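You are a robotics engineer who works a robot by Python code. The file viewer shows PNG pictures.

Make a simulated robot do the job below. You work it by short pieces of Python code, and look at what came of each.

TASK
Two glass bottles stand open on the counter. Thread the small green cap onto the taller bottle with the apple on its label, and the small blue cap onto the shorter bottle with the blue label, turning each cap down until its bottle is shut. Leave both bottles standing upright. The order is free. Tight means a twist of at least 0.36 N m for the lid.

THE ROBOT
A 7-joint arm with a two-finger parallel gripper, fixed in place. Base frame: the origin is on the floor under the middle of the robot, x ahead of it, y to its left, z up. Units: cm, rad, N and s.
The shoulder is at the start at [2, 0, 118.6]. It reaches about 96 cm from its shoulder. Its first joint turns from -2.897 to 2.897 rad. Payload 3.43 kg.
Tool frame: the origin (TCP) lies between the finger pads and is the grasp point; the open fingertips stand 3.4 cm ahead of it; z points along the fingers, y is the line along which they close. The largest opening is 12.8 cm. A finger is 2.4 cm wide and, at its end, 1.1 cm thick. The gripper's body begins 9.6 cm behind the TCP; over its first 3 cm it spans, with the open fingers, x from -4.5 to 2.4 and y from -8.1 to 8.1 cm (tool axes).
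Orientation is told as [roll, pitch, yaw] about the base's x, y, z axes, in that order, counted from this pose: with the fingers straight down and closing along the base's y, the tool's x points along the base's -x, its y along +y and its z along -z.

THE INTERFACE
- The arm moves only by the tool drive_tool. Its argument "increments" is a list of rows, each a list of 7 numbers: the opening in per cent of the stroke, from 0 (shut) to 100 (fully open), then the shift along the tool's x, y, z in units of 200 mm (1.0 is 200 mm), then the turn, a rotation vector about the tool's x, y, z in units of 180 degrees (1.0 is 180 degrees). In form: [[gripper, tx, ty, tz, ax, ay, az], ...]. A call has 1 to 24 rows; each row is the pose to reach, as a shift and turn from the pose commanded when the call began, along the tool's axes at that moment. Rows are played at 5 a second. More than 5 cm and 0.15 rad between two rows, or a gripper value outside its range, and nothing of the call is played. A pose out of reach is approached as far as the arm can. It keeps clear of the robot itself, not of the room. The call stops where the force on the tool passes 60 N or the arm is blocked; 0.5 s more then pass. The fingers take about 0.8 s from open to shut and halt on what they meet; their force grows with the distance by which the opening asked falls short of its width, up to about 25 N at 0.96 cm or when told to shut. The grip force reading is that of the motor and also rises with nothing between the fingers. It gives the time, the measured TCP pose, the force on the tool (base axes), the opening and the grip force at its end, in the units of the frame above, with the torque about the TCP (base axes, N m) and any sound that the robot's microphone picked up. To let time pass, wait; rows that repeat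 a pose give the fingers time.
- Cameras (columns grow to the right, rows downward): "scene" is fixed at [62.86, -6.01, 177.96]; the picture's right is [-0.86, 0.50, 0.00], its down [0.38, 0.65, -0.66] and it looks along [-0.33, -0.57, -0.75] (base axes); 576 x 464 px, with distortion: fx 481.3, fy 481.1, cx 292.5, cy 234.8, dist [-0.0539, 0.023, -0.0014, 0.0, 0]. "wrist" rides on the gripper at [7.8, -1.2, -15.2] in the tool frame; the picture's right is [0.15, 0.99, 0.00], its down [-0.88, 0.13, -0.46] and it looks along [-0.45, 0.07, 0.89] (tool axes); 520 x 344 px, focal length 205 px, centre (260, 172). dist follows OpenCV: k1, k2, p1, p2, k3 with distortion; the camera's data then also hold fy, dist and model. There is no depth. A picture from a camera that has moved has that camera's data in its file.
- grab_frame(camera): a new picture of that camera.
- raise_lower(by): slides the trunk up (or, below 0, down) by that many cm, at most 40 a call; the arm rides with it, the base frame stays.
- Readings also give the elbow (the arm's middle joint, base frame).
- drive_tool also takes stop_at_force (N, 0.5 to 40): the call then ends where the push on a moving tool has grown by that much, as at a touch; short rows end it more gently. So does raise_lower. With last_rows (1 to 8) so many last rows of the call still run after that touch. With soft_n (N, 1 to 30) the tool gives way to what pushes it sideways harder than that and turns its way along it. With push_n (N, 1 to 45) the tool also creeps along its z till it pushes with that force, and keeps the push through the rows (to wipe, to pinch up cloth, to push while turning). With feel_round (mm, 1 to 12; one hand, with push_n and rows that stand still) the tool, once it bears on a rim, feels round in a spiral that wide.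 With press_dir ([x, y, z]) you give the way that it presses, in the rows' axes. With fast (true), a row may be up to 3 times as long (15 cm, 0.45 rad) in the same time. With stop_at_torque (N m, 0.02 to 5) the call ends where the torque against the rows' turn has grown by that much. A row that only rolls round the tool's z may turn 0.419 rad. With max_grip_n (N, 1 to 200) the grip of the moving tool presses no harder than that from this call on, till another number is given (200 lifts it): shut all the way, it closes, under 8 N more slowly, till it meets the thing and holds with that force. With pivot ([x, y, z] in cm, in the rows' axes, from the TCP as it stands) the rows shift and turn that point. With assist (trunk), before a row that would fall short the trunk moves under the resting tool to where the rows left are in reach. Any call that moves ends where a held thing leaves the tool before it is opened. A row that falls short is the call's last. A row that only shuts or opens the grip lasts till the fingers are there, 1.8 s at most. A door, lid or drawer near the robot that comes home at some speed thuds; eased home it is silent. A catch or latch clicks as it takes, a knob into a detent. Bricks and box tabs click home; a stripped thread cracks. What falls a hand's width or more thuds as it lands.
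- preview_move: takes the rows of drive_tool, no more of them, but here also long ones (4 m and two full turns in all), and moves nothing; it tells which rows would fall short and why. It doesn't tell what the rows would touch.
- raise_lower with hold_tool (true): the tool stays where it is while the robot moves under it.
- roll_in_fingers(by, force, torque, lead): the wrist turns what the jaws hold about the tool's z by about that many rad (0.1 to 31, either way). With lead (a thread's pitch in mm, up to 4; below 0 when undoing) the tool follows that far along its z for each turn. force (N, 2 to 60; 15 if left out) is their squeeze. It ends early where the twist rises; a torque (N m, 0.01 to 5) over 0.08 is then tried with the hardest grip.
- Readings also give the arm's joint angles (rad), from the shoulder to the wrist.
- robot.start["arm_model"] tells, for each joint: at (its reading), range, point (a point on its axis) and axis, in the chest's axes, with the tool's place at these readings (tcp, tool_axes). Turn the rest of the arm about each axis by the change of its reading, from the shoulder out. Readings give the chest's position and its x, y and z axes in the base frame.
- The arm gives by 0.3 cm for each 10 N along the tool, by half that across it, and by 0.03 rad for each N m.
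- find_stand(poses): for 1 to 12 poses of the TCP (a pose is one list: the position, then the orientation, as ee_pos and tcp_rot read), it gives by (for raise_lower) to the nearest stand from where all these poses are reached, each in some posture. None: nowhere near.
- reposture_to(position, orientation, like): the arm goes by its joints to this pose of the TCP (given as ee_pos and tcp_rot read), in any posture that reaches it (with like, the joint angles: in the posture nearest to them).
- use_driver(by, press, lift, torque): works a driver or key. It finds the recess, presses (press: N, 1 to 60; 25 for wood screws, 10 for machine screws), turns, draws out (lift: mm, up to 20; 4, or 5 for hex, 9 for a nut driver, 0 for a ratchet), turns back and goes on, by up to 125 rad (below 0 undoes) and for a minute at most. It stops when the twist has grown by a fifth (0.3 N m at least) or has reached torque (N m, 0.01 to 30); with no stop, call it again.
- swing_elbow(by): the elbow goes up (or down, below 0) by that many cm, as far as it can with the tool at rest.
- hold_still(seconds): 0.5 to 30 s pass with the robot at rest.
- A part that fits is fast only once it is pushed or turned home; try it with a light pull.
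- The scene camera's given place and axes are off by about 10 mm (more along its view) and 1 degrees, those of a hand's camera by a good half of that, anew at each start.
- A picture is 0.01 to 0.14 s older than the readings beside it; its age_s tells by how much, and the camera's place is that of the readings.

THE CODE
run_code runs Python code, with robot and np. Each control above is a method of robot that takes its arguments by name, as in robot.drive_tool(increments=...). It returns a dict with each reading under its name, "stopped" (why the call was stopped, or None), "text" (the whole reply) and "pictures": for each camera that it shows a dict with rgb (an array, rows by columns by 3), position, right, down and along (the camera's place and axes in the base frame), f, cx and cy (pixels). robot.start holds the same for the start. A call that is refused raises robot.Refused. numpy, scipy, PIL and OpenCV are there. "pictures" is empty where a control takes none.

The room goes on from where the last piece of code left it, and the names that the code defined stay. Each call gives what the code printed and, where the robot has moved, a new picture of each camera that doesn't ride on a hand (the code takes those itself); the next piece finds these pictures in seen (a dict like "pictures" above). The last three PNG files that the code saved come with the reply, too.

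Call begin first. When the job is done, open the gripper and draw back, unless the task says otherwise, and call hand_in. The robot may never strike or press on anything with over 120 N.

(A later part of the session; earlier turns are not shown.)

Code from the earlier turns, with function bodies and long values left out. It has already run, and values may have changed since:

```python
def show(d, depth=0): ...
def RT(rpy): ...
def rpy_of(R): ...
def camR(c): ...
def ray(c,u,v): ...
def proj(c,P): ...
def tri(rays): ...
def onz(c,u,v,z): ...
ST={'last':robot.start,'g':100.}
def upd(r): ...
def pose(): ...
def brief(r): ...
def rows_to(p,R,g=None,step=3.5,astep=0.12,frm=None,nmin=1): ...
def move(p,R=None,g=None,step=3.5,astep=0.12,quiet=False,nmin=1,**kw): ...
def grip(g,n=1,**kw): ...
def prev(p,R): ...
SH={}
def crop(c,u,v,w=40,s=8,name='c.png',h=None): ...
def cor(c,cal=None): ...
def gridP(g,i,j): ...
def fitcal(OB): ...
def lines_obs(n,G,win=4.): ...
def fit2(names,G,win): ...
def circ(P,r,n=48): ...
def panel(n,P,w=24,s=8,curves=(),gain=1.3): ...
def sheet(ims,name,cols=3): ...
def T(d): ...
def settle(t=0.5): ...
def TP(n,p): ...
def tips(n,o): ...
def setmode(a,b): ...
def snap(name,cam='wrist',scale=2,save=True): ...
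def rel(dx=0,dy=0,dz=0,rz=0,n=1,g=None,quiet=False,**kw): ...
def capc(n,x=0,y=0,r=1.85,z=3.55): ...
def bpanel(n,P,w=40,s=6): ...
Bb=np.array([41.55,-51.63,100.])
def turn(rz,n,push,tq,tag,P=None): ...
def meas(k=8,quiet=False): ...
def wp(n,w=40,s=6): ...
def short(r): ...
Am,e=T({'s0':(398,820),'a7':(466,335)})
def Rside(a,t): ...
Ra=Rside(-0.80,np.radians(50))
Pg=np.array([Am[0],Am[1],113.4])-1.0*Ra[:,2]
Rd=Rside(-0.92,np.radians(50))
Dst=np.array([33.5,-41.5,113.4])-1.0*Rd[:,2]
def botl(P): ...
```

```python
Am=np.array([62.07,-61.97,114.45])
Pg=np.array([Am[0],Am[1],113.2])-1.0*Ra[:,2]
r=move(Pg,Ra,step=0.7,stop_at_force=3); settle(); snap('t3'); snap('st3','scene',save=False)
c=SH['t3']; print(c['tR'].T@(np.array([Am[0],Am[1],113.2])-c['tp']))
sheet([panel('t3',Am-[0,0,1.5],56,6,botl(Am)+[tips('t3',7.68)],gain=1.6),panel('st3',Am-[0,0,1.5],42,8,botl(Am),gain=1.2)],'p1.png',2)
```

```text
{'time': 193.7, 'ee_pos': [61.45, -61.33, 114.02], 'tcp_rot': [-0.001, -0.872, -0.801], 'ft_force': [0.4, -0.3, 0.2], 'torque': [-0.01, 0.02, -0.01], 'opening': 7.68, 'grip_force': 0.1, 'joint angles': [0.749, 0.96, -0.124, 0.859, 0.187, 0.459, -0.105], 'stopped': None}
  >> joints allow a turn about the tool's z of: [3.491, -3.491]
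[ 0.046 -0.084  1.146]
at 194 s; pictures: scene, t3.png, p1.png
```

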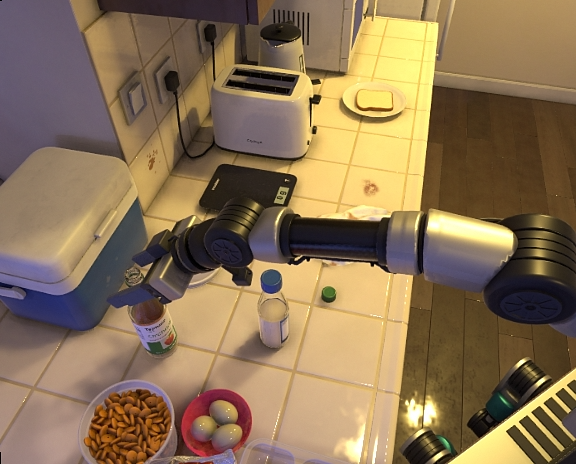

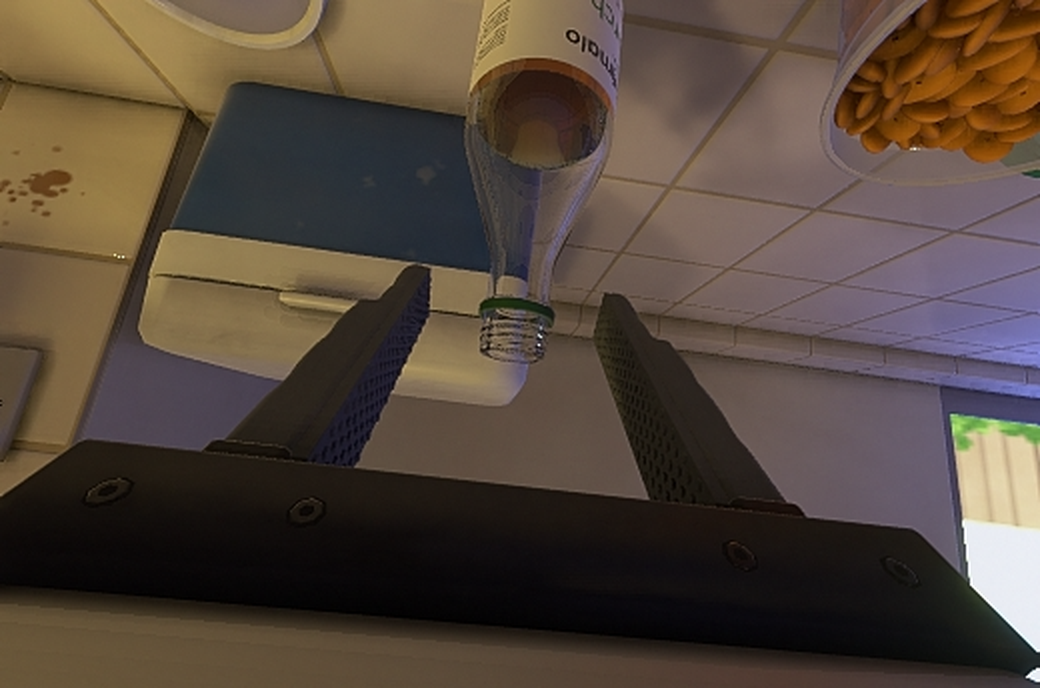

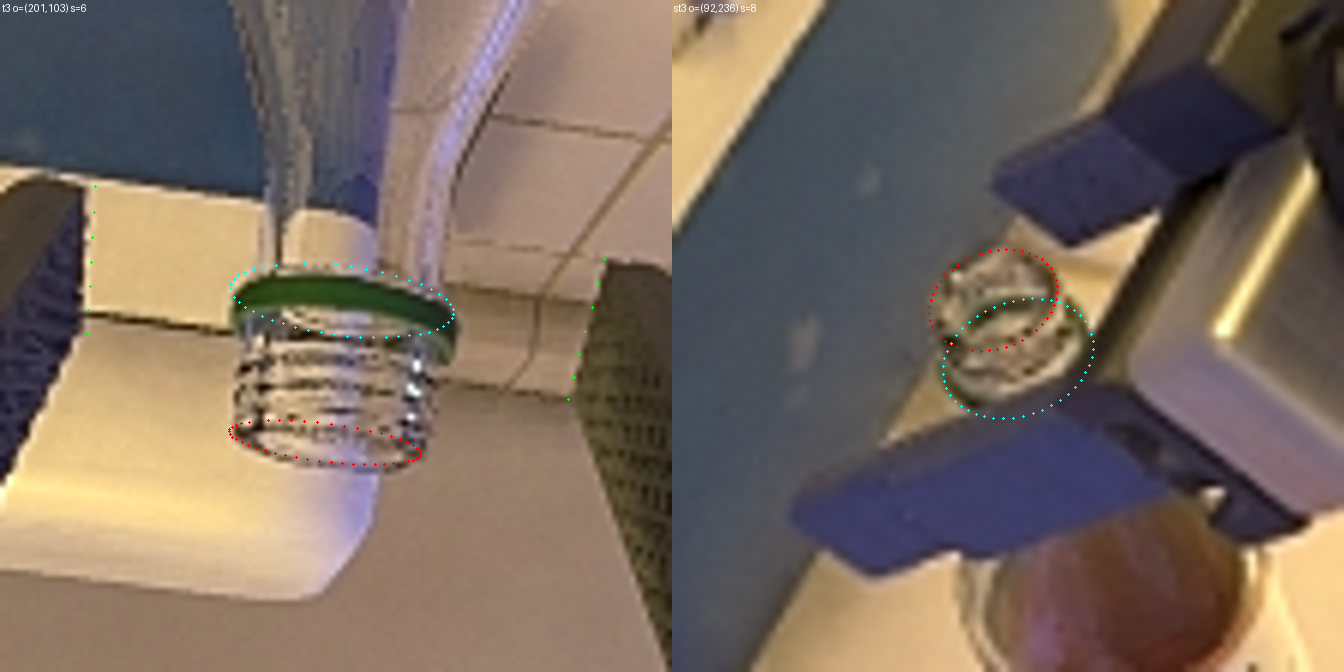

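```python
grip(32); grip(0,max_grip_n=7); grip(0,max_grip_n=200); settle(); snap('t4',save=False); snap('st4','scene',save=False)
pick=(SH['t4']['tp'].copy(),SH['t4']['tR'].copy())
def wrel(d,n=1,**kw):
    q=pose()[1].T@np.array(d,float); return rel(q[0],q[1],q[2],n=n,quiet=True,**kw)
short(wrel([0,0,1.8],n=6)); brief(settle(1.0)); snap('t5',save=False); snap('st5','scene',save=False)
Ab=np.array([Am[0],Am[1],104.])
sheet([crop(SH[n],265,100,100,3,None) for n in ('t4','t5')]+[panel(n,Ab,60,5,gain=1.1) for n in ('st4','st5')],'p1.png',2)
```

```text
{'time': 195.0, 'ee_pos': [61.45, -61.31, 113.98], 'tcp_rot': [0.004, -0.88, -0.801], 'ft_force': [0.0, -0.4, -0.1], 'torque': [0.04, 0.0, 0.02], 'opening': 4.07, 'grip_force': 0.1, 'joint angles': [0.75, 0.955, -0.119, 0.876, 0.19, 0.44, -0.108], 'stopped': None}
  >> mean force: [-0.04, 0.22, -0.28]
  >> joints allow a turn about the tool's z of: [3.491, -3.491]
{'time': 196.4, 'ee_pos': [61.45, -61.31, 113.98], 'tcp_rot': [0.004, -0.874, -0.802], 'ft_force': [0.3, 1.3, 0.9], 'torque': [0.05, -0.01, -0.02], 'opening': 2.63, 'grip_force': 8.1, 'joint angles': [0.75, 0.956, -0.12, 0.867, 0.188, 0.45, -0.108], 'stopped': None}
  >> mean force: [-0.27, -0.02, -0.03]
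  >> joints allow a turn about the tool's z of: [3.491, -3.491]
{'time': 196.7, 'ee_pos': [61.43, -61.34, 113.98], 'tcp_rot': [0.009, -0.876, -0.803], 'ft_force': [0.8, 1.3, -0.3], 'torque': [0.04, -0.04, 0.01], 'opening': 2.62, 'grip_force': 24.4, 'joint angles': [0.752, 0.956, -0.119, 0.867, 0.19, 0.45, -0.11], 'stopped': None}
  >> mean force: [1.12, 0.59, -0.23]
  >> joints allow a turn about the tool's z of: [3.491, -3.491]
[61.5, -61.3, 115.74] [0.006, -0.872, -0.801] F [0.0, 0.6, -7.6] T [0.0, 0.03, -0.02] op 2.61 24.4 None []
{'time': 200.5, 'ee_pos': [61.51, -61.3, 115.73], 'tcp_rot': [0.006, -0.872, -0.801], 'ft_force': [0.6, -0.5, -7.5], 'torque': [0.06, 0.02, 0.02], 'opening': 2.61, 'grip_force': 24.5, 'joint angles': [0.75, 0.941, -0.126, 0.843, 0.187, 0.49, -0.101], 'stopped': None}
  >> mean force: [-0.12, 0.01, -7.14]
at 201 s; pictures: scene, p1.png
```

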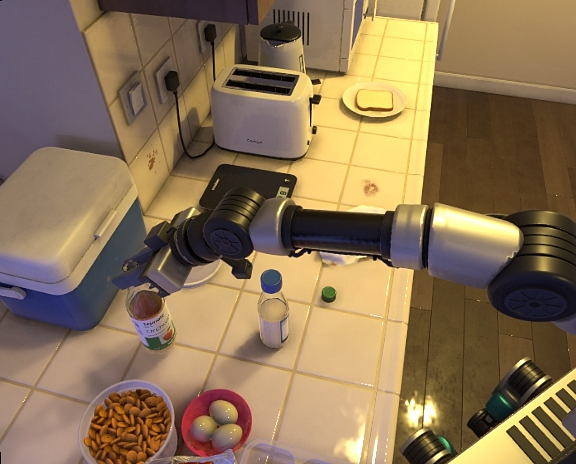

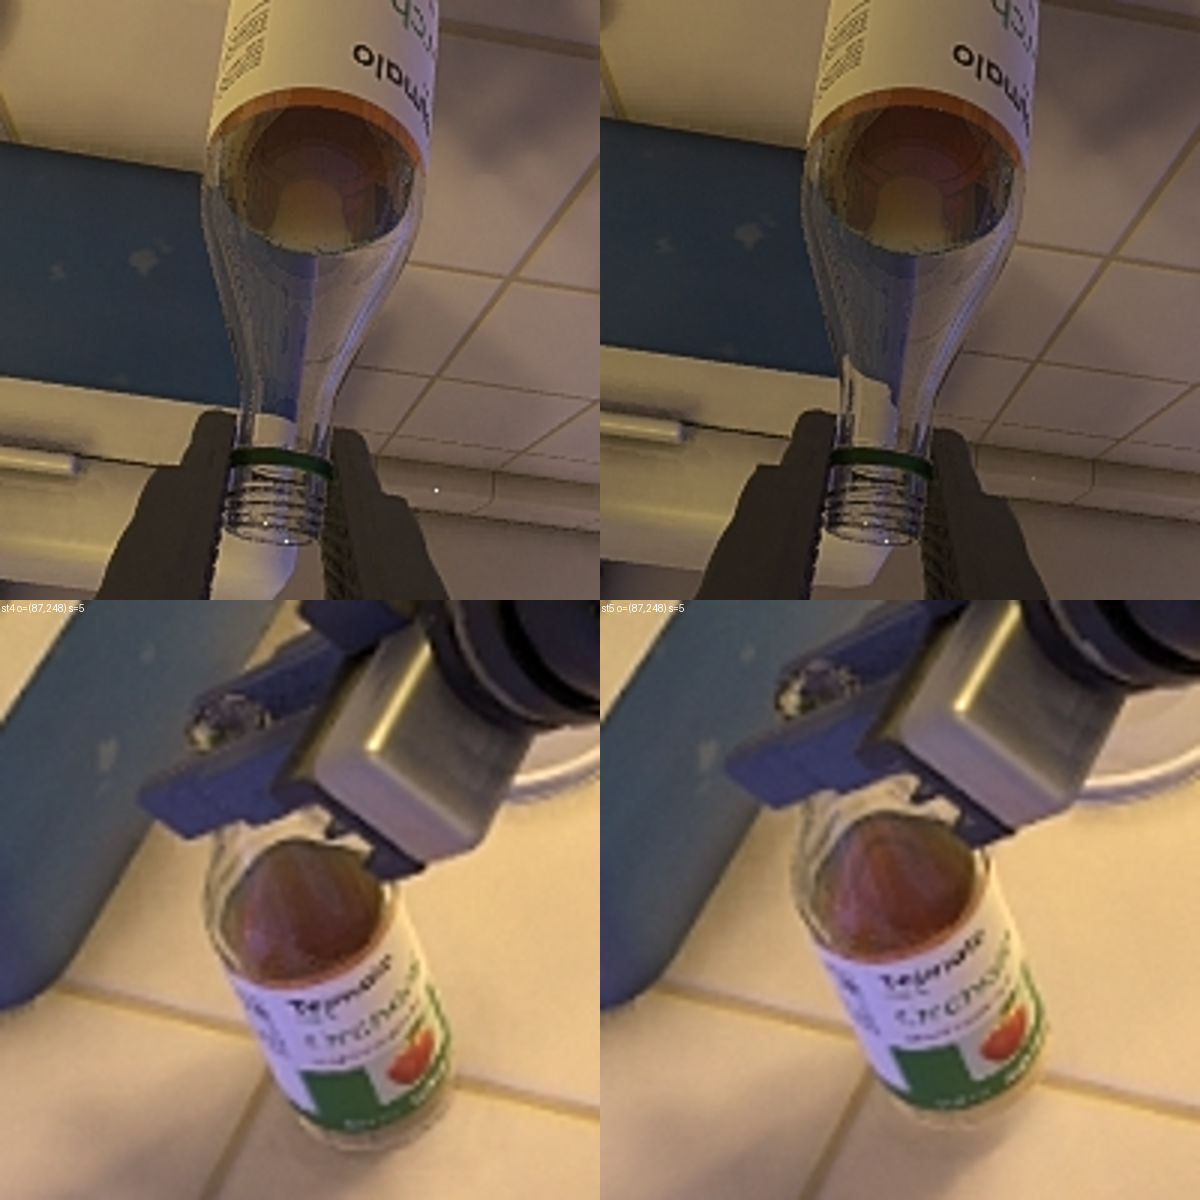

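```python
qb=np.array([0.04,0,1.15])
def carry(x,y,lift,step=1.2,a=None,**kw):
    a=np.arctan2(y,x-2) if a is None else a
    R=Rside(a,np.radians(50)); p=np.array([x,y,113.2+lift])-R@qb
    r=move(p,R,step=step,astep=0.03,quiet=True,**kw); short(r); print('   J',r['joint angles']); return r
carry(60.5,-60,8.5)
carry(50.3,-45,9)
brief(upd(robot.raise_lower(by=-11,hold_tool=True)))
snap('t6')
```

```text
[59.88, -59.37, 122.38] [-0.002, -0.88, -0.796] F [0.2, -0.5, -8.3] T [-0.03, 0.03, -0.01] op 2.61 24.0 None []
   J [0.735, 0.808, -0.141, 0.908, 0.173, 0.553, -0.093]
[49.74, -44.46, 123.09] [0.004, -0.868, -0.757] F [-1.6, 0.0, -7.9] T [0.0, 0.02, 0.01] op 2.61 24.1 None []
   J [0.632, 0.265, -0.14, 1.754, 0.136, 0.257, -0.112]
{'time': 208.3, 'ee_pos': [49.66, -44.44, 123.1], 'tcp_rot': [0.004, -0.866, -0.757], 'ft_force': [-0.2, 0.1, -6.9], 'torque': [0.03, 0.04, 0.0], 'opening': 2.61, 'grip_force': 24.0, 'joint angles': [0.59, 0.208, -0.192, 1.503, 0.084, 0.567, -0.054], 'stopped': None}
at 208 s; pictures: scene, t6.png
```

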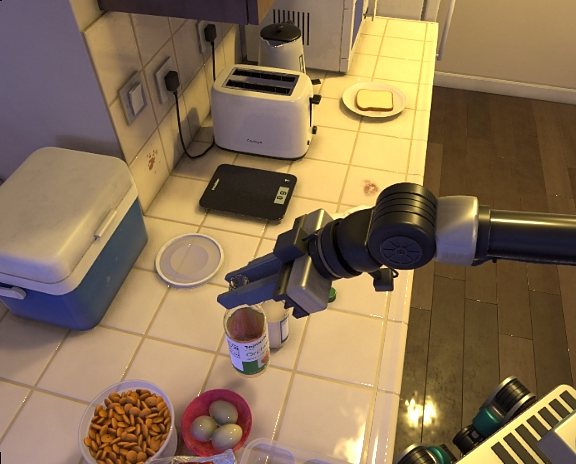

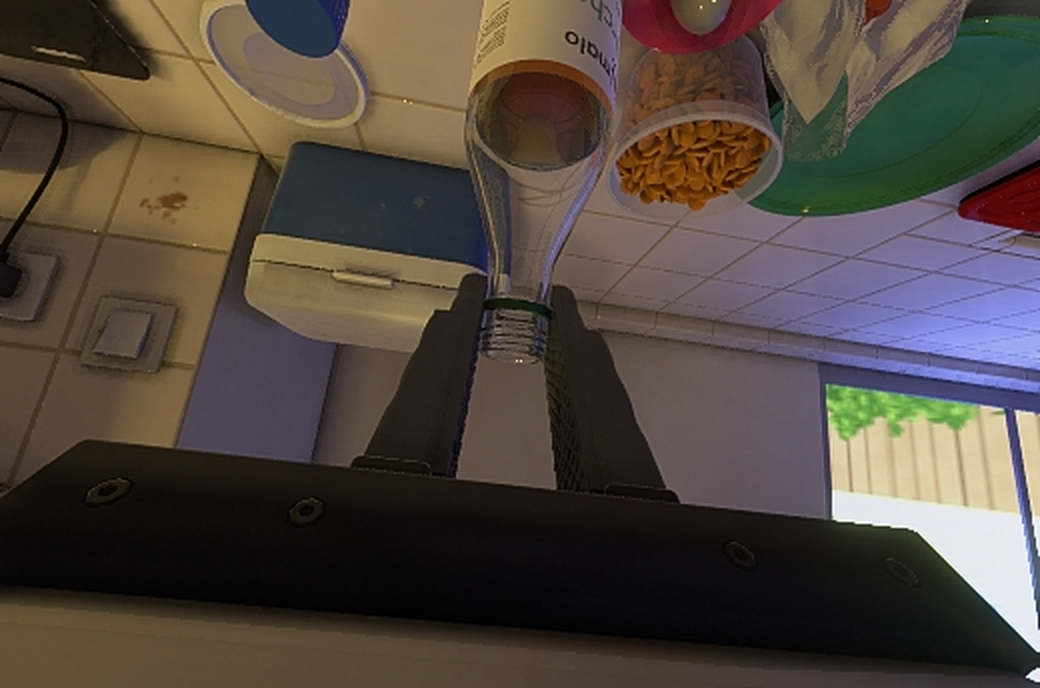

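```python
carry(42.5,-40.3,9)
carry(33.5,-41.5,7)
carry(33.5,-41.5,1.0,step=0.8); settle(); snap('t7',save=False)
r=wrel([0,0,-1.6],n=16,stop_at_force=5); short(r); brief(settle(1.0)); snap('t8')
```

```text
[42.08, -39.83, 123.0] [0.003, -0.874, -0.783] F [0.6, -0.1, -8.0] T [0.03, 0.05, -0.04] op 2.61 24.4 None []
   J [0.572, -0.042, -0.206, 1.803, -0.009, 0.506, 0.003]
[32.78, -40.85, 121.05] [-0.003, -0.87, -0.915] F [-0.8, 0.5, -7.7] T [0.03, 0.0, 0.01] op 2.61 24.3 None []
   J [0.648, -0.185, -0.239, 1.998, -0.126, 0.457, 0.099]
[33.14, -40.68, 114.82] [-0.001, -0.872, -0.924] F [-1.0, -0.4, -7.2] T [0.03, 0.06, -0.03] op 2.61 24.2 None []
   J [0.677, -0.141, -0.215, 2.136, -0.176, 0.274, 0.169]
[32.98, -40.67, 114.03] [0.001, -0.874, -0.925] F [-0.5, -0.3, -5.9] T [0.01, -0.08, 0.0] op 2.61 24.3 stopped in row 14: the force on the tool changed by as much as was asked; the commanded pose now lies on the row's line, as far along as the tool got []
{'time': 219.5, 'ee_pos': [32.99, -40.69, 114.03], 'tcp_rot': [0.001, -0.873, -0.924], 'ft_force': [-0.2, 0.1, -7.1], 'torque': [0.02, -0.02, -0.01], 'opening': 2.61, 'grip_force': 24.6, 'joint angles': [0.677, -0.133, -0.22, 2.155, -0.175, 0.246, 0.168], 'stopped': None}
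  >> mean force: [0.22, -0.04, -6.48]
at 219 s; pictures: scene, t8.png
```

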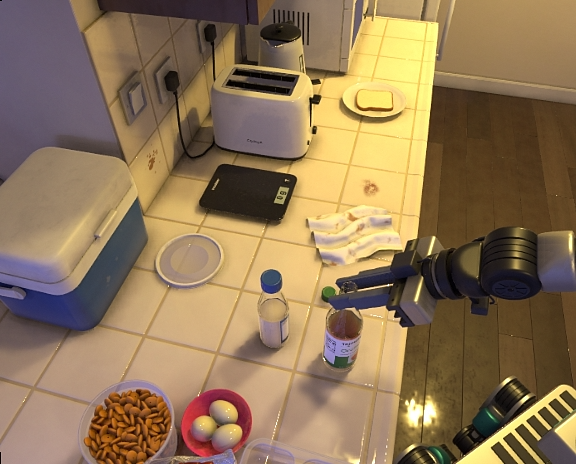

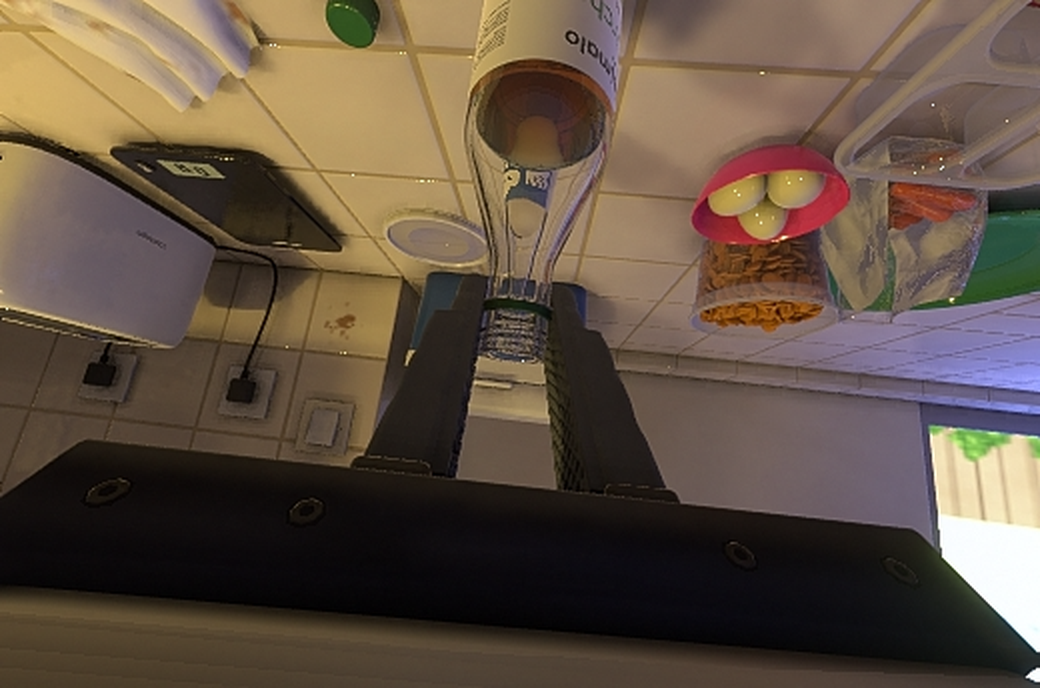

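```python
for k in range(5):
    wrel([0,0,-0.1],n=2); r=settle(); fz=r['mean force'][2]; print(r['ee_pos'],r['mean force'])
    if fz>-1.2: break
snap('t9',save=False)
grip(25); grip(45); settle(); snap('t10',save=False); snap('st10','scene',save=False)
short(rel(0,0,-7,n=7,quiet=True)); settle(); snap('t11'); snap('st11','scene',save=False)
c=SH['t9']; A2=c['tp']+c['tR']@qb; A2[2]=114.5; print(A2)
def botl(P): return [circ(P,1.25),circ(P-[0,0,1.85],1.53)]
sheet([panel(n,A2-[0,0,1.],28,9,botl(A2),gain=1.6) for n in ('t10','t11')]+[panel('st11',A2-[0,0,1.],21,12,botl(A2),gain=1.1)],'p1.png')
```

```text
[33.02, -40.71, 114.03] [-0.22, 0.21, -4.85]
[32.96, -40.66, 114.03] [0.18, -0.18, -1.07]
{'time': 223.7, 'ee_pos': [33.02, -40.65, 113.87], 'tcp_rot': [0.001, -0.873, -0.926], 'ft_force': [0.1, 0.2, -1.2], 'torque': [0.0, 0.0, 0.0], 'opening': 3.21, 'grip_force': 0.0, 'joint angles': [0.675, -0.133, -0.222, 2.159, -0.173, 0.243, 0.166], 'stopped': None}
  >> mean force: [0.39, 0.01, -1.33]
  >> joints allow a turn about the tool's z of: [4.014, -4.014]
{'time': 224.2, 'ee_pos': [33.02, -40.65, 113.86], 'tcp_rot': [0.001, -0.873, -0.926], 'ft_force': [0.5, -0.5, -0.7], 'torque': [0.02, 0.02, -0.04], 'opening': 5.78, 'grip_force': 0.1, 'joint angles': [0.677, -0.133, -0.222, 2.159, -0.173, 0.241, 0.166], 'stopped': None}
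  >> mean force: [-0.4, 0.22, 0.16]
  >> joints allow a turn about the tool's z of: [4.014, -4.014]
[29.77, -36.48, 118.13] [0.0, -0.875, -0.925] F [1.6, 0.1, -0.2] T [-0.01, 0.01, 0.0] op 5.78 0.0 None []
[ 33.467 -41.339 114.5  ]
at 228 s; pictures: scene, t11.png, p1.png
```

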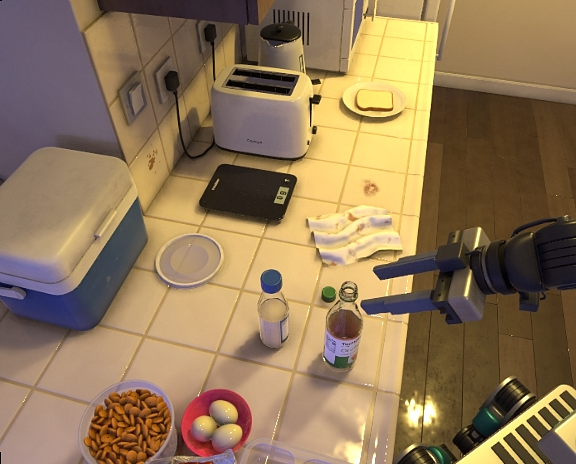

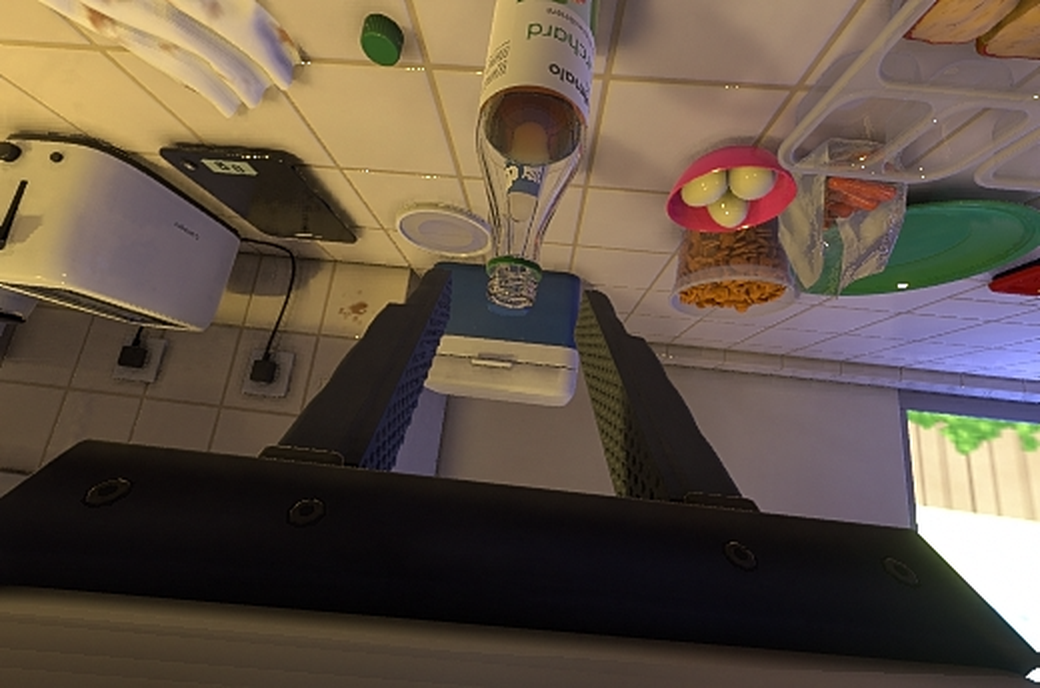

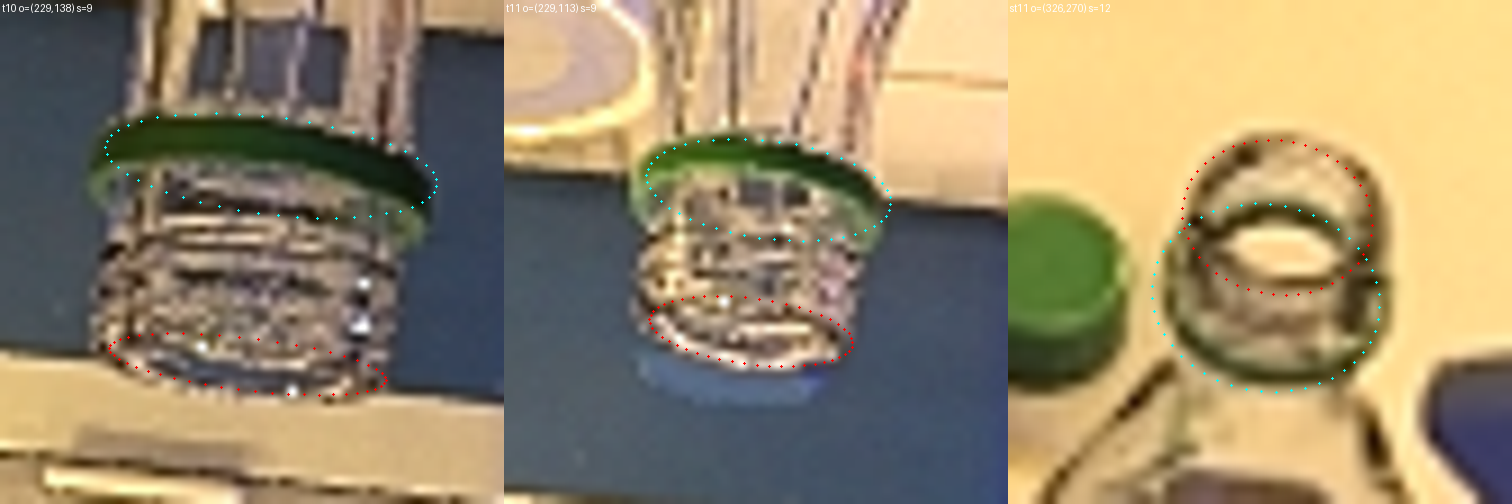

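```python
A2=np.array([33.38,-41.42,114.55])
move([28,-40,126],RT([0,-0.45,-0.92]),quiet=True)
brief(upd(robot.raise_lower(by=13,hold_tool=True)))
move([28,-48,124],RT([0,0,0.0]),quiet=True); settle(); snap('u0',save=False)
Rg=RT([0,0,0.9])
move([27.3,-54.25,120],Rg,g=46,quiet=True)
r=move([27.3,-54.25,100],Rg,step=1.5,stop_at_force=5); settle(); snap('u1')
Gc=np.array([27.33,-54.2,93.25])
sheet([panel('u1',Gc,32,9,[circ(Gc,1.53),circ([Gc[0],Gc[1],91.35],1.55)],gain=1.5),panel('u0',A2,32,9,botl(A2),gain=1.5)],'p1.png',2)
```

```text
{'time': 232.3, 'ee_pos': [28.11, -39.86, 126.01], 'tcp_rot': [-0.002, -0.452, -0.917], 'ft_force': [-0.1, 0.2, -1.0], 'torque': [0.0, -0.01, -0.01], 'opening': 5.78, 'grip_force': 0.0, 'joint angles': [-0.307, -0.129, -1.222, 1.902, -0.154, 0.834, 0.056], 'stopped': None}
{'time': 246.6, 'ee_pos': [27.22, -54.27, 99.97], 'tcp_rot': [-0.005, 0.003, 0.901], 'ft_force': [0.5, -0.4, -0.4], 'torque': [0.0, 0.01, 0.02], 'opening': 5.78, 'grip_force': 0.0, 'joint angles': [0.77, 0.899, -0.614, 1.344, 0.543, 1.059, -2.368], 'stopped': None}
  >> joints allow a turn about the tool's z of: [5.585, -1.396]
at 247 s; pictures: scene, u1.png, p1.png
```

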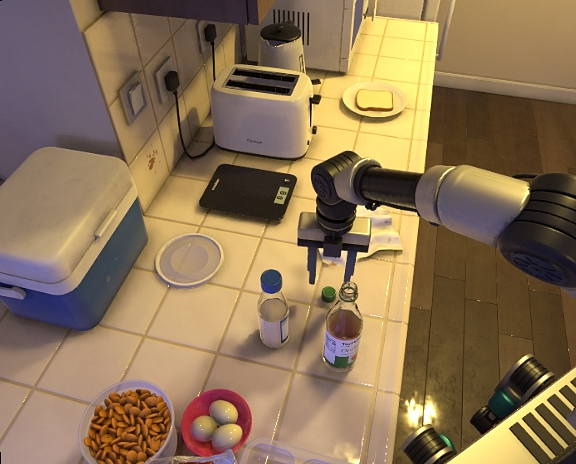

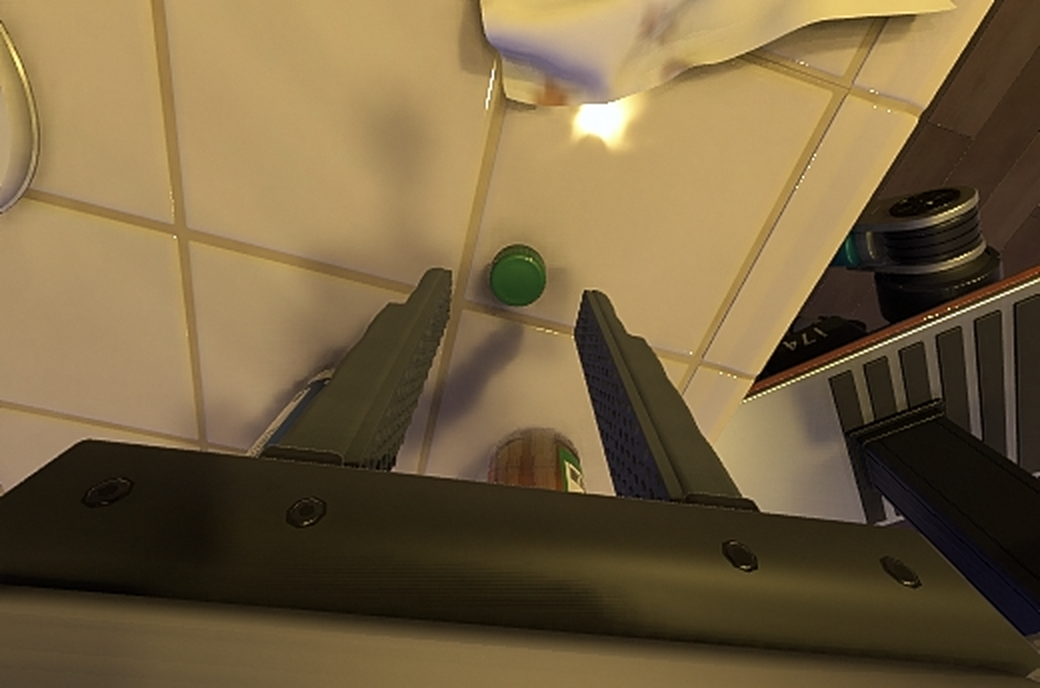

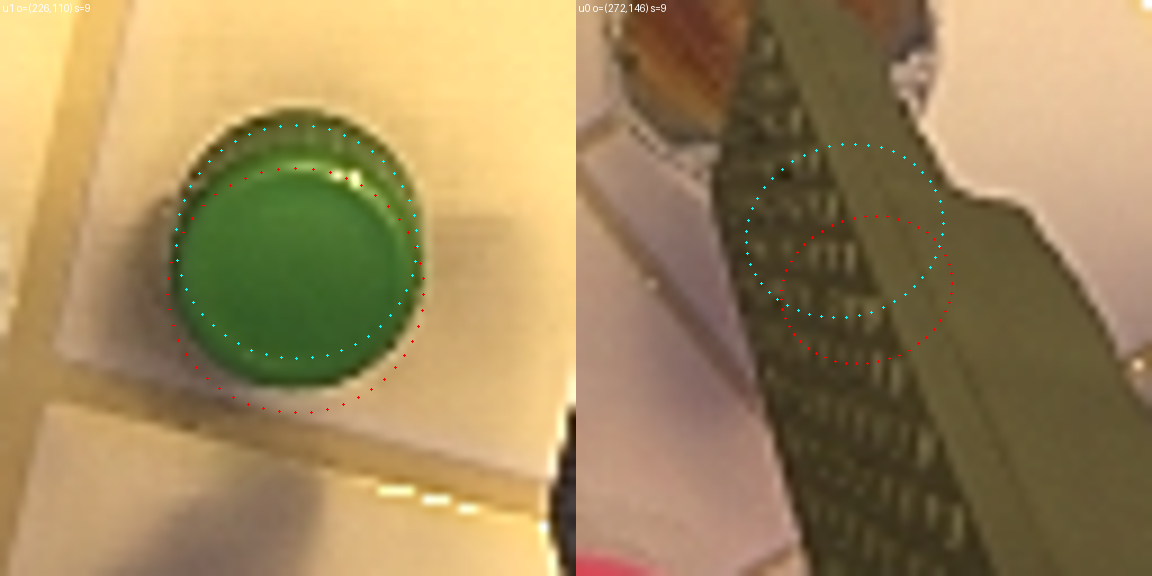

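```python
print(ST['last']['elbow'])
Gc=np.array([27.19,-54.37,93.2])
r=move([Gc[0],Gc[1],95.05],Rg,step=0.6,stop_at_force=3); brief(settle()); snap('u2',save=False)
c=SH['u2']; print(c['tp'],c['tR'].T@(Gc-c['tp']),ST['last']['elbow'])
sheet([panel('u2',Gc,44,9,[capc('u2',r=1.55,z=3.65),capc('u2',r=1.5,z=1.85),tips('u2',5.78)],gain=1.5)],'p1.png',1)
```

```text
[22.15, -22.23, 139.36]
{'time': 249.6, 'ee_pos': [27.34, -54.35, 94.91], 'tcp_rot': [-0.005, 0.003, 0.901], 'ft_force': [-0.8, -0.7, -0.1], 'torque': [-0.04, 0.02, -0.04], 'opening': 5.78, 'grip_force': 0.0, 'joint angles': [0.796, 0.97, -0.567, 1.356, 0.565, 0.972, -2.384], 'stopped': None}
  >> joints allow a turn about the tool's z of: [5.585, -1.571]
{'time': 250.1, 'ee_pos': [27.35, -54.33, 94.89], 'tcp_rot': [-0.005, 0.003, 0.901], 'ft_force': [-0.4, 0.0, 0.2], 'torque': [0.02, 0.0, 0.04], 'opening': 5.78, 'grip_force': 0.1, 'joint angles': [0.794, 0.97, -0.567, 1.356, 0.565, 0.972, -2.384], 'stopped': None}
  >> mean force: [0.06, -0.04, 0.35]
[ 27.319 -54.388  94.875] [0.061 0.121 1.675] [22.5, -23.96, 137.16]
at 250 s; pictures: scene, p1.png
```

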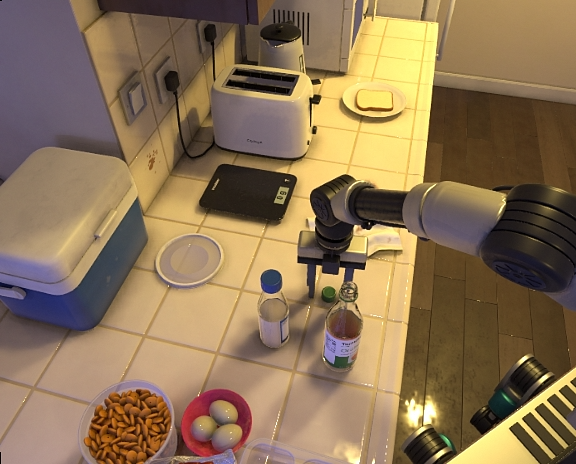

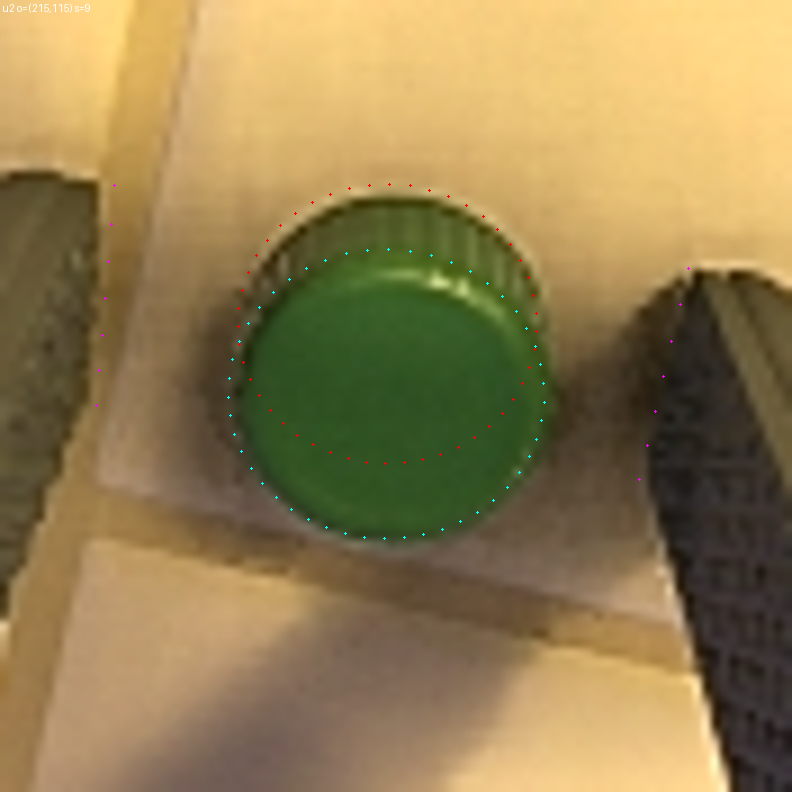

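```python
rel(-0.02,0.13,-0.08,n=1,quiet=True)
grip(31); grip(0,max_grip_n=10); grip(0,max_grip_n=200)
snap('u3',save=False)
move([27.3,-54.3,121],Rg,step=2.5,quiet=True)
sc=cor(SH['s0'])['position']; v=sc[:2]-A2[:2]; psi=float(np.arctan2(-v[0],v[1])); print(psi)
Rk=RT([0,0,psi])
move([A2[0],A2[1],122],Rk,quiet=True)
brief(upd(robot.swing_elbow(by=15))); print(ST['last']['elbow'])
move([A2[0],A2[1],118.9],Rk,step=1,quiet=True); move([A2[0],A2[1],118.8],Rk,quiet=True); brief(settle()); snap('v1',save=False); snap('sv1','scene',save=False)
c=SH['v1']; print(c['tp'],c['tR'].T@(A2-c['tp']))
sheet([panel('v1',A2,32,11,[circ(A2-[0,0,1.85],1.53),capc('v1',r=1.55,z=3.55)],gain=1.6),panel('sv1',A2,22,16,[],gain=1.1)],'p1.png',2)
```

```text
{'time': 251.4, 'ee_pos': [27.16, -54.22, 95.02], 'tcp_rot': [0.003, 0.003, 0.902], 'ft_force': [0.7, -0.5, -0.1], 'torque': [0.02, 0.02, -0.02], 'opening': 4.0, 'grip_force': 0.1, 'joint angles': [0.792, 0.97, -0.571, 1.354, 0.56, 0.981, -2.379], 'stopped': None}
  >> mean force: [-0.12, -0.13, -0.05]
  >> joints allow a turn about the tool's z of: [5.585, -1.571]
{'time': 252.5, 'ee_pos': [27.17, -54.23, 95.02], 'tcp_rot': [0.003, 0.004, 0.902], 'ft_force': [-0.4, -0.1, 0.0], 'torque': [-0.01, 0.03, 0.03], 'opening': 3.09, 'grip_force': 9.9, 'joint angles': [0.792, 0.97, -0.571, 1.354, 0.56, 0.981, -2.379], 'stopped': None}
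  >> mean force: [-0.07, -0.05, 0.03]
  >> joints allow a turn about the tool's z of: [5.585, -1.571]
{'time': 252.8, 'ee_pos': [27.17, -54.23, 95.02], 'tcp_rot': [0.003, 0.004, 0.902], 'ft_force': [-0.4, 0.4, -0.8], 'torque': [0.02, -0.02, 0.0], 'opening': 3.08, 'grip_force': 24.5, 'joint angles': [0.792, 0.97, -0.571, 1.354, 0.56, 0.981, -2.379], 'stopped': None}
  >> mean force: [0.01, -0.1, 0.17]
  >> joints allow a turn about the tool's z of: [5.585, -1.571]
-0.7294408066512676
{'time': 260.2, 'ee_pos': [33.39, -41.53, 122.14], 'tcp_rot': [-0.005, -0.004, -0.732], 'ft_force': [0.0, -0.6, 0.3], 'torque': [0.02, 0.01, 0.03], 'opening': 3.07, 'grip_force': 23.9, 'joint angles': [0.49, 0.445, -0.616, 1.398, 0.255, 1.374, -0.377], 'stopped': None}
  >> out of reach, approached as far as the arm can: row 1
[17.13, -10.31, 150.35]
{'time': 262.7, 'ee_pos': [33.49, -41.45, 118.76], 'tcp_rot': [0.006, 0.004, -0.731], 'ft_force': [0.3, -0.1, -0.6], 'torque': [0.01, -0.03, 0.01], 'opening': 3.07, 'grip_force': 23.7, 'joint angles': [0.497, 0.468, -0.604, 1.461, 0.271, 1.302, -0.393], 'stopped': None}
  >> mean force: [-0.13, 0.14, 0.04]
[ 33.413 -41.529 118.727] [0.084 0.039 4.177]
at 263 s; pictures: scene, p1.png
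```

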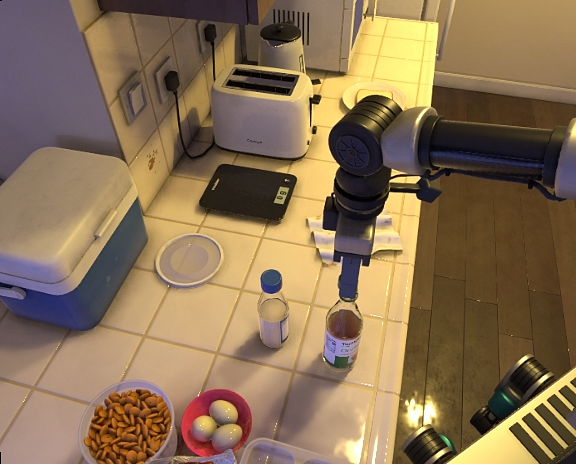

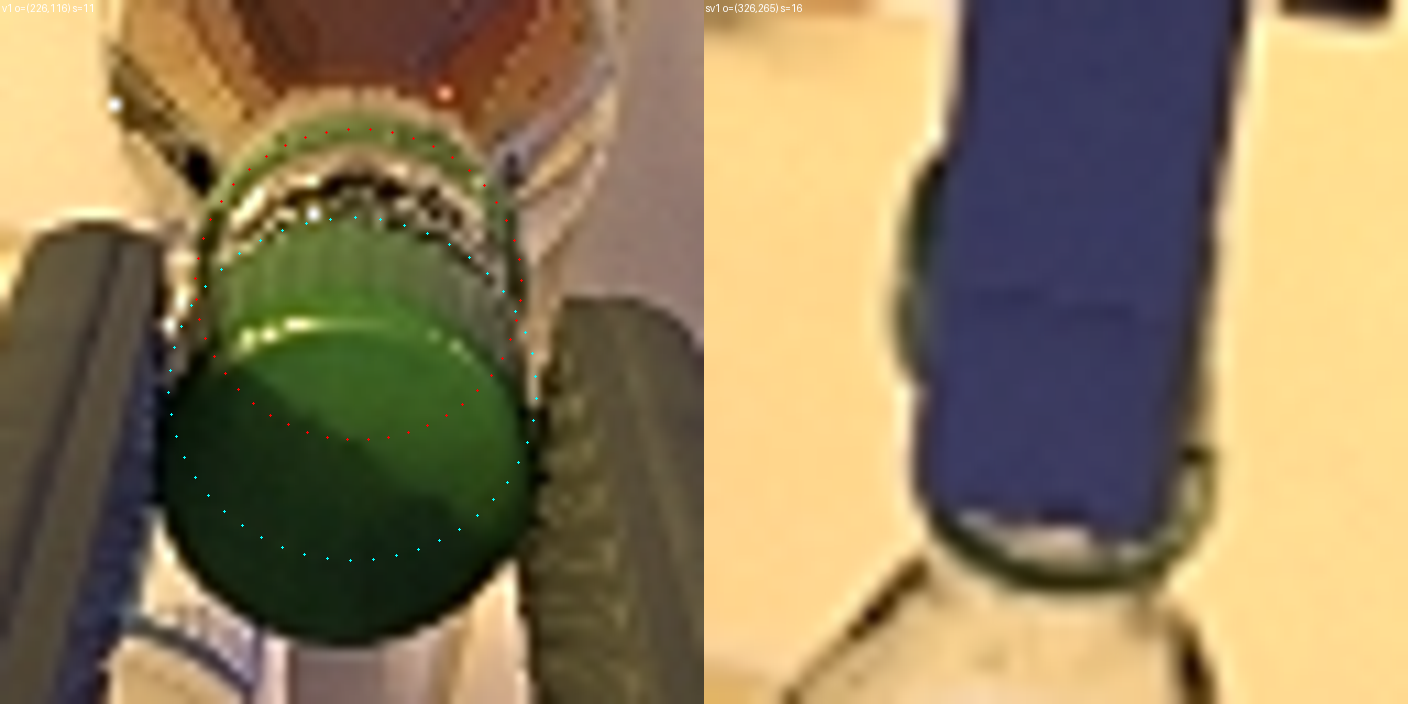

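```python
rel(0.38,0.05,0.1,n=2,quiet=True); settle(); snap('v2',save=False); snap('sv2','scene',save=False)
c=SH['v2']; print(c['tp'],c['tR'].T@(A2-c['tp']))
cs=cor(SH['sv2']); rc=onz(cs,326+(1065-704)/16-.5,265+487/16-.5,112.8); print(rc)
cv=[circ(rc,1.53),circ(rc+[0,0,2.3],1.55),circ(rc+[0,0,3.9],1.55)]
sheet([panel('v2',A2,32,11,[circ(A2-[0,0,1.85],1.53),capc('v2',r=1.55,z=3.55)],gain=1.6),panel('sv2',A2,22,16,cv,gain=1.1)],'p1.png',2)
```

```text
[ 33.17  -41.102 118.685] [-0.386 -0.12   4.132]
[ 33.47 -41.06 112.8 ]
at 264 s; pictures: scene, p1.png
```

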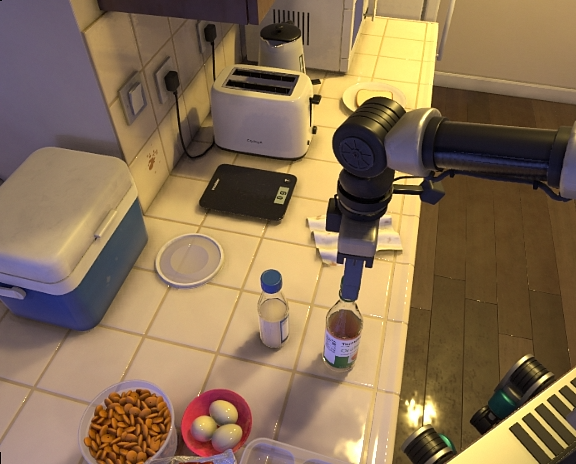

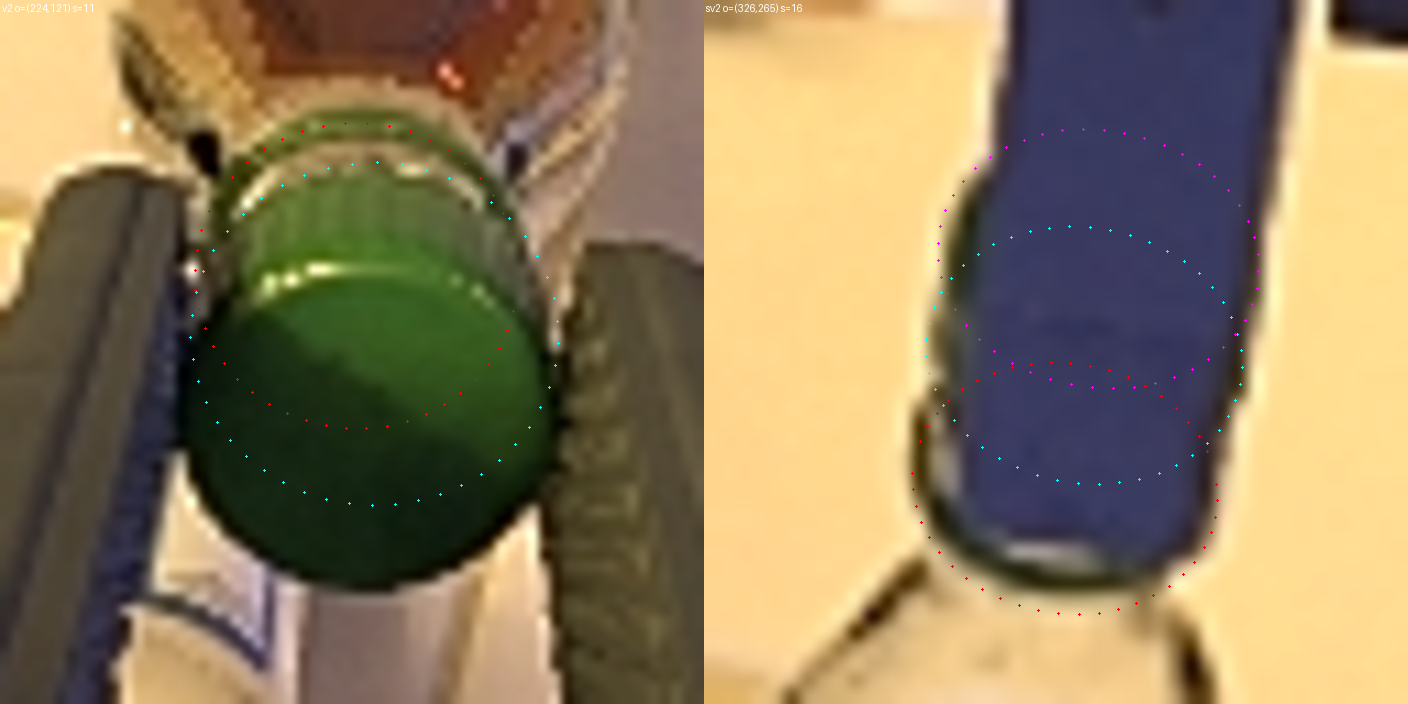

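```python
rel(-0.08,0,0,n=1,quiet=True)
r=rel(0,0,2.1,n=22,stop_at_force=2.5); brief(settle()); snap('v3',save=False); snap('sv3','scene',save=False)
sheet([panel('v3',A2,32,11,[],gain=1.6),panel('sv3',A2,22,16,[],gain=1.1)],'p1.png',2)
```

```text
{'time': 268.3, 'ee_pos': [33.29, -41.17, 117.19], 'tcp_rot': [0.006, 0.004, -0.731], 'ft_force': [0.6, 0.7, 0.4], 'torque': [0.03, -0.03, -0.01], 'opening': 3.07, 'grip_force': 23.8, 'joint angles': [0.494, 0.468, -0.599, 1.506, 0.274, 1.258, -0.396], 'stopped': "stopped in row 16: the force on the tool changed by as much as was asked; the commanded pose now lies on the row's line, as far along as the tool got"}
  >> joints allow a turn about the tool's z of: [4.014, -2.793]
  >> stopped in row 16: the force on the tool changed by as much as was asked; the commanded pose now lies on the row's line, as far along as the tool got
{'time': 268.8, 'ee_pos': [33.29, -41.17, 117.19], 'tcp_rot': [0.006, 0.004, -0.731], 'ft_force': [1.2, -0.2, -1.2], 'torque': [-0.03, 0.01, -0.04], 'opening': 3.07, 'grip_force': 23.7, 'joint angles': [0.494, 0.468, -0.599, 1.506, 0.274, 1.258, -0.396], 'stopped': None}
  >> mean force: [0.46, 0.34, -0.26]
at 269 s; pictures: scene, p1.png
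```

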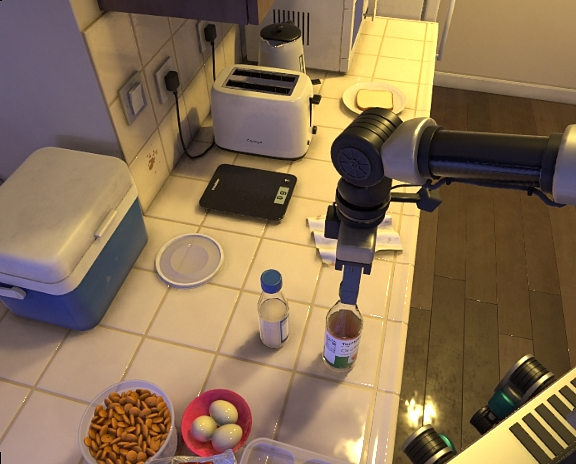

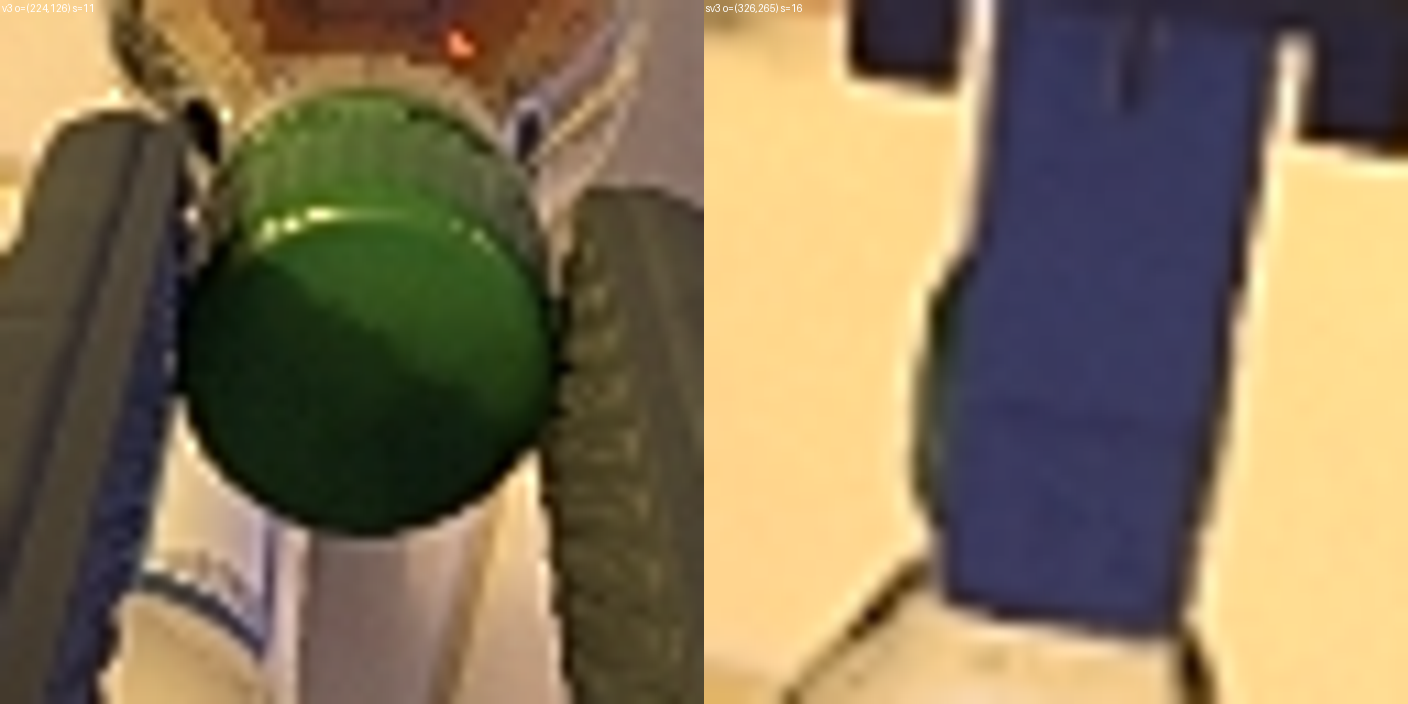

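```python
Ab=np.array([A2[0],A2[1],103.])
def bp(n): return panel(n,Ab,50,5,[],gain=1.1)
r=rel(rz=1.6,n=12,push_n=8,stop_at_torque=0.2,quiet=True); short(r); snap('sw1','scene',save=False)
if not r['stopped']:
    r=rel(rz=1.6,n=12,push_n=8,stop_at_torque=0.2)
snap('sw2','scene',save=False); snap('w2',save=False)
sheet([bp(n) for n in ('sv3','sw1','sw2')],'p1.png')
```

```text
[33.37, -41.29, 117.06] [0.003, 0.006, -2.323] F [2.3, 0.6, 6.2] T [-0.01, -0.19, -0.01] op 3.07 24.6 None []
{'time': 274.8, 'ee_pos': [33.23, -41.22, 116.97], 'tcp_rot': [0.003, 0.007, 2.361], 'ft_force': [1.0, -1.6, 7.7], 'torque': [-0.24, -0.05, 0.03], 'opening': 3.07, 'grip_force': 24.2, 'joint angles': [0.141, 0.717, -1.237, 1.52, 0.684, 1.386, 2.499], 'stopped': None}
  >> joints allow a turn about the tool's z of: [0.698, -6.109]
at 275 s; pictures: scene, p1.png
```

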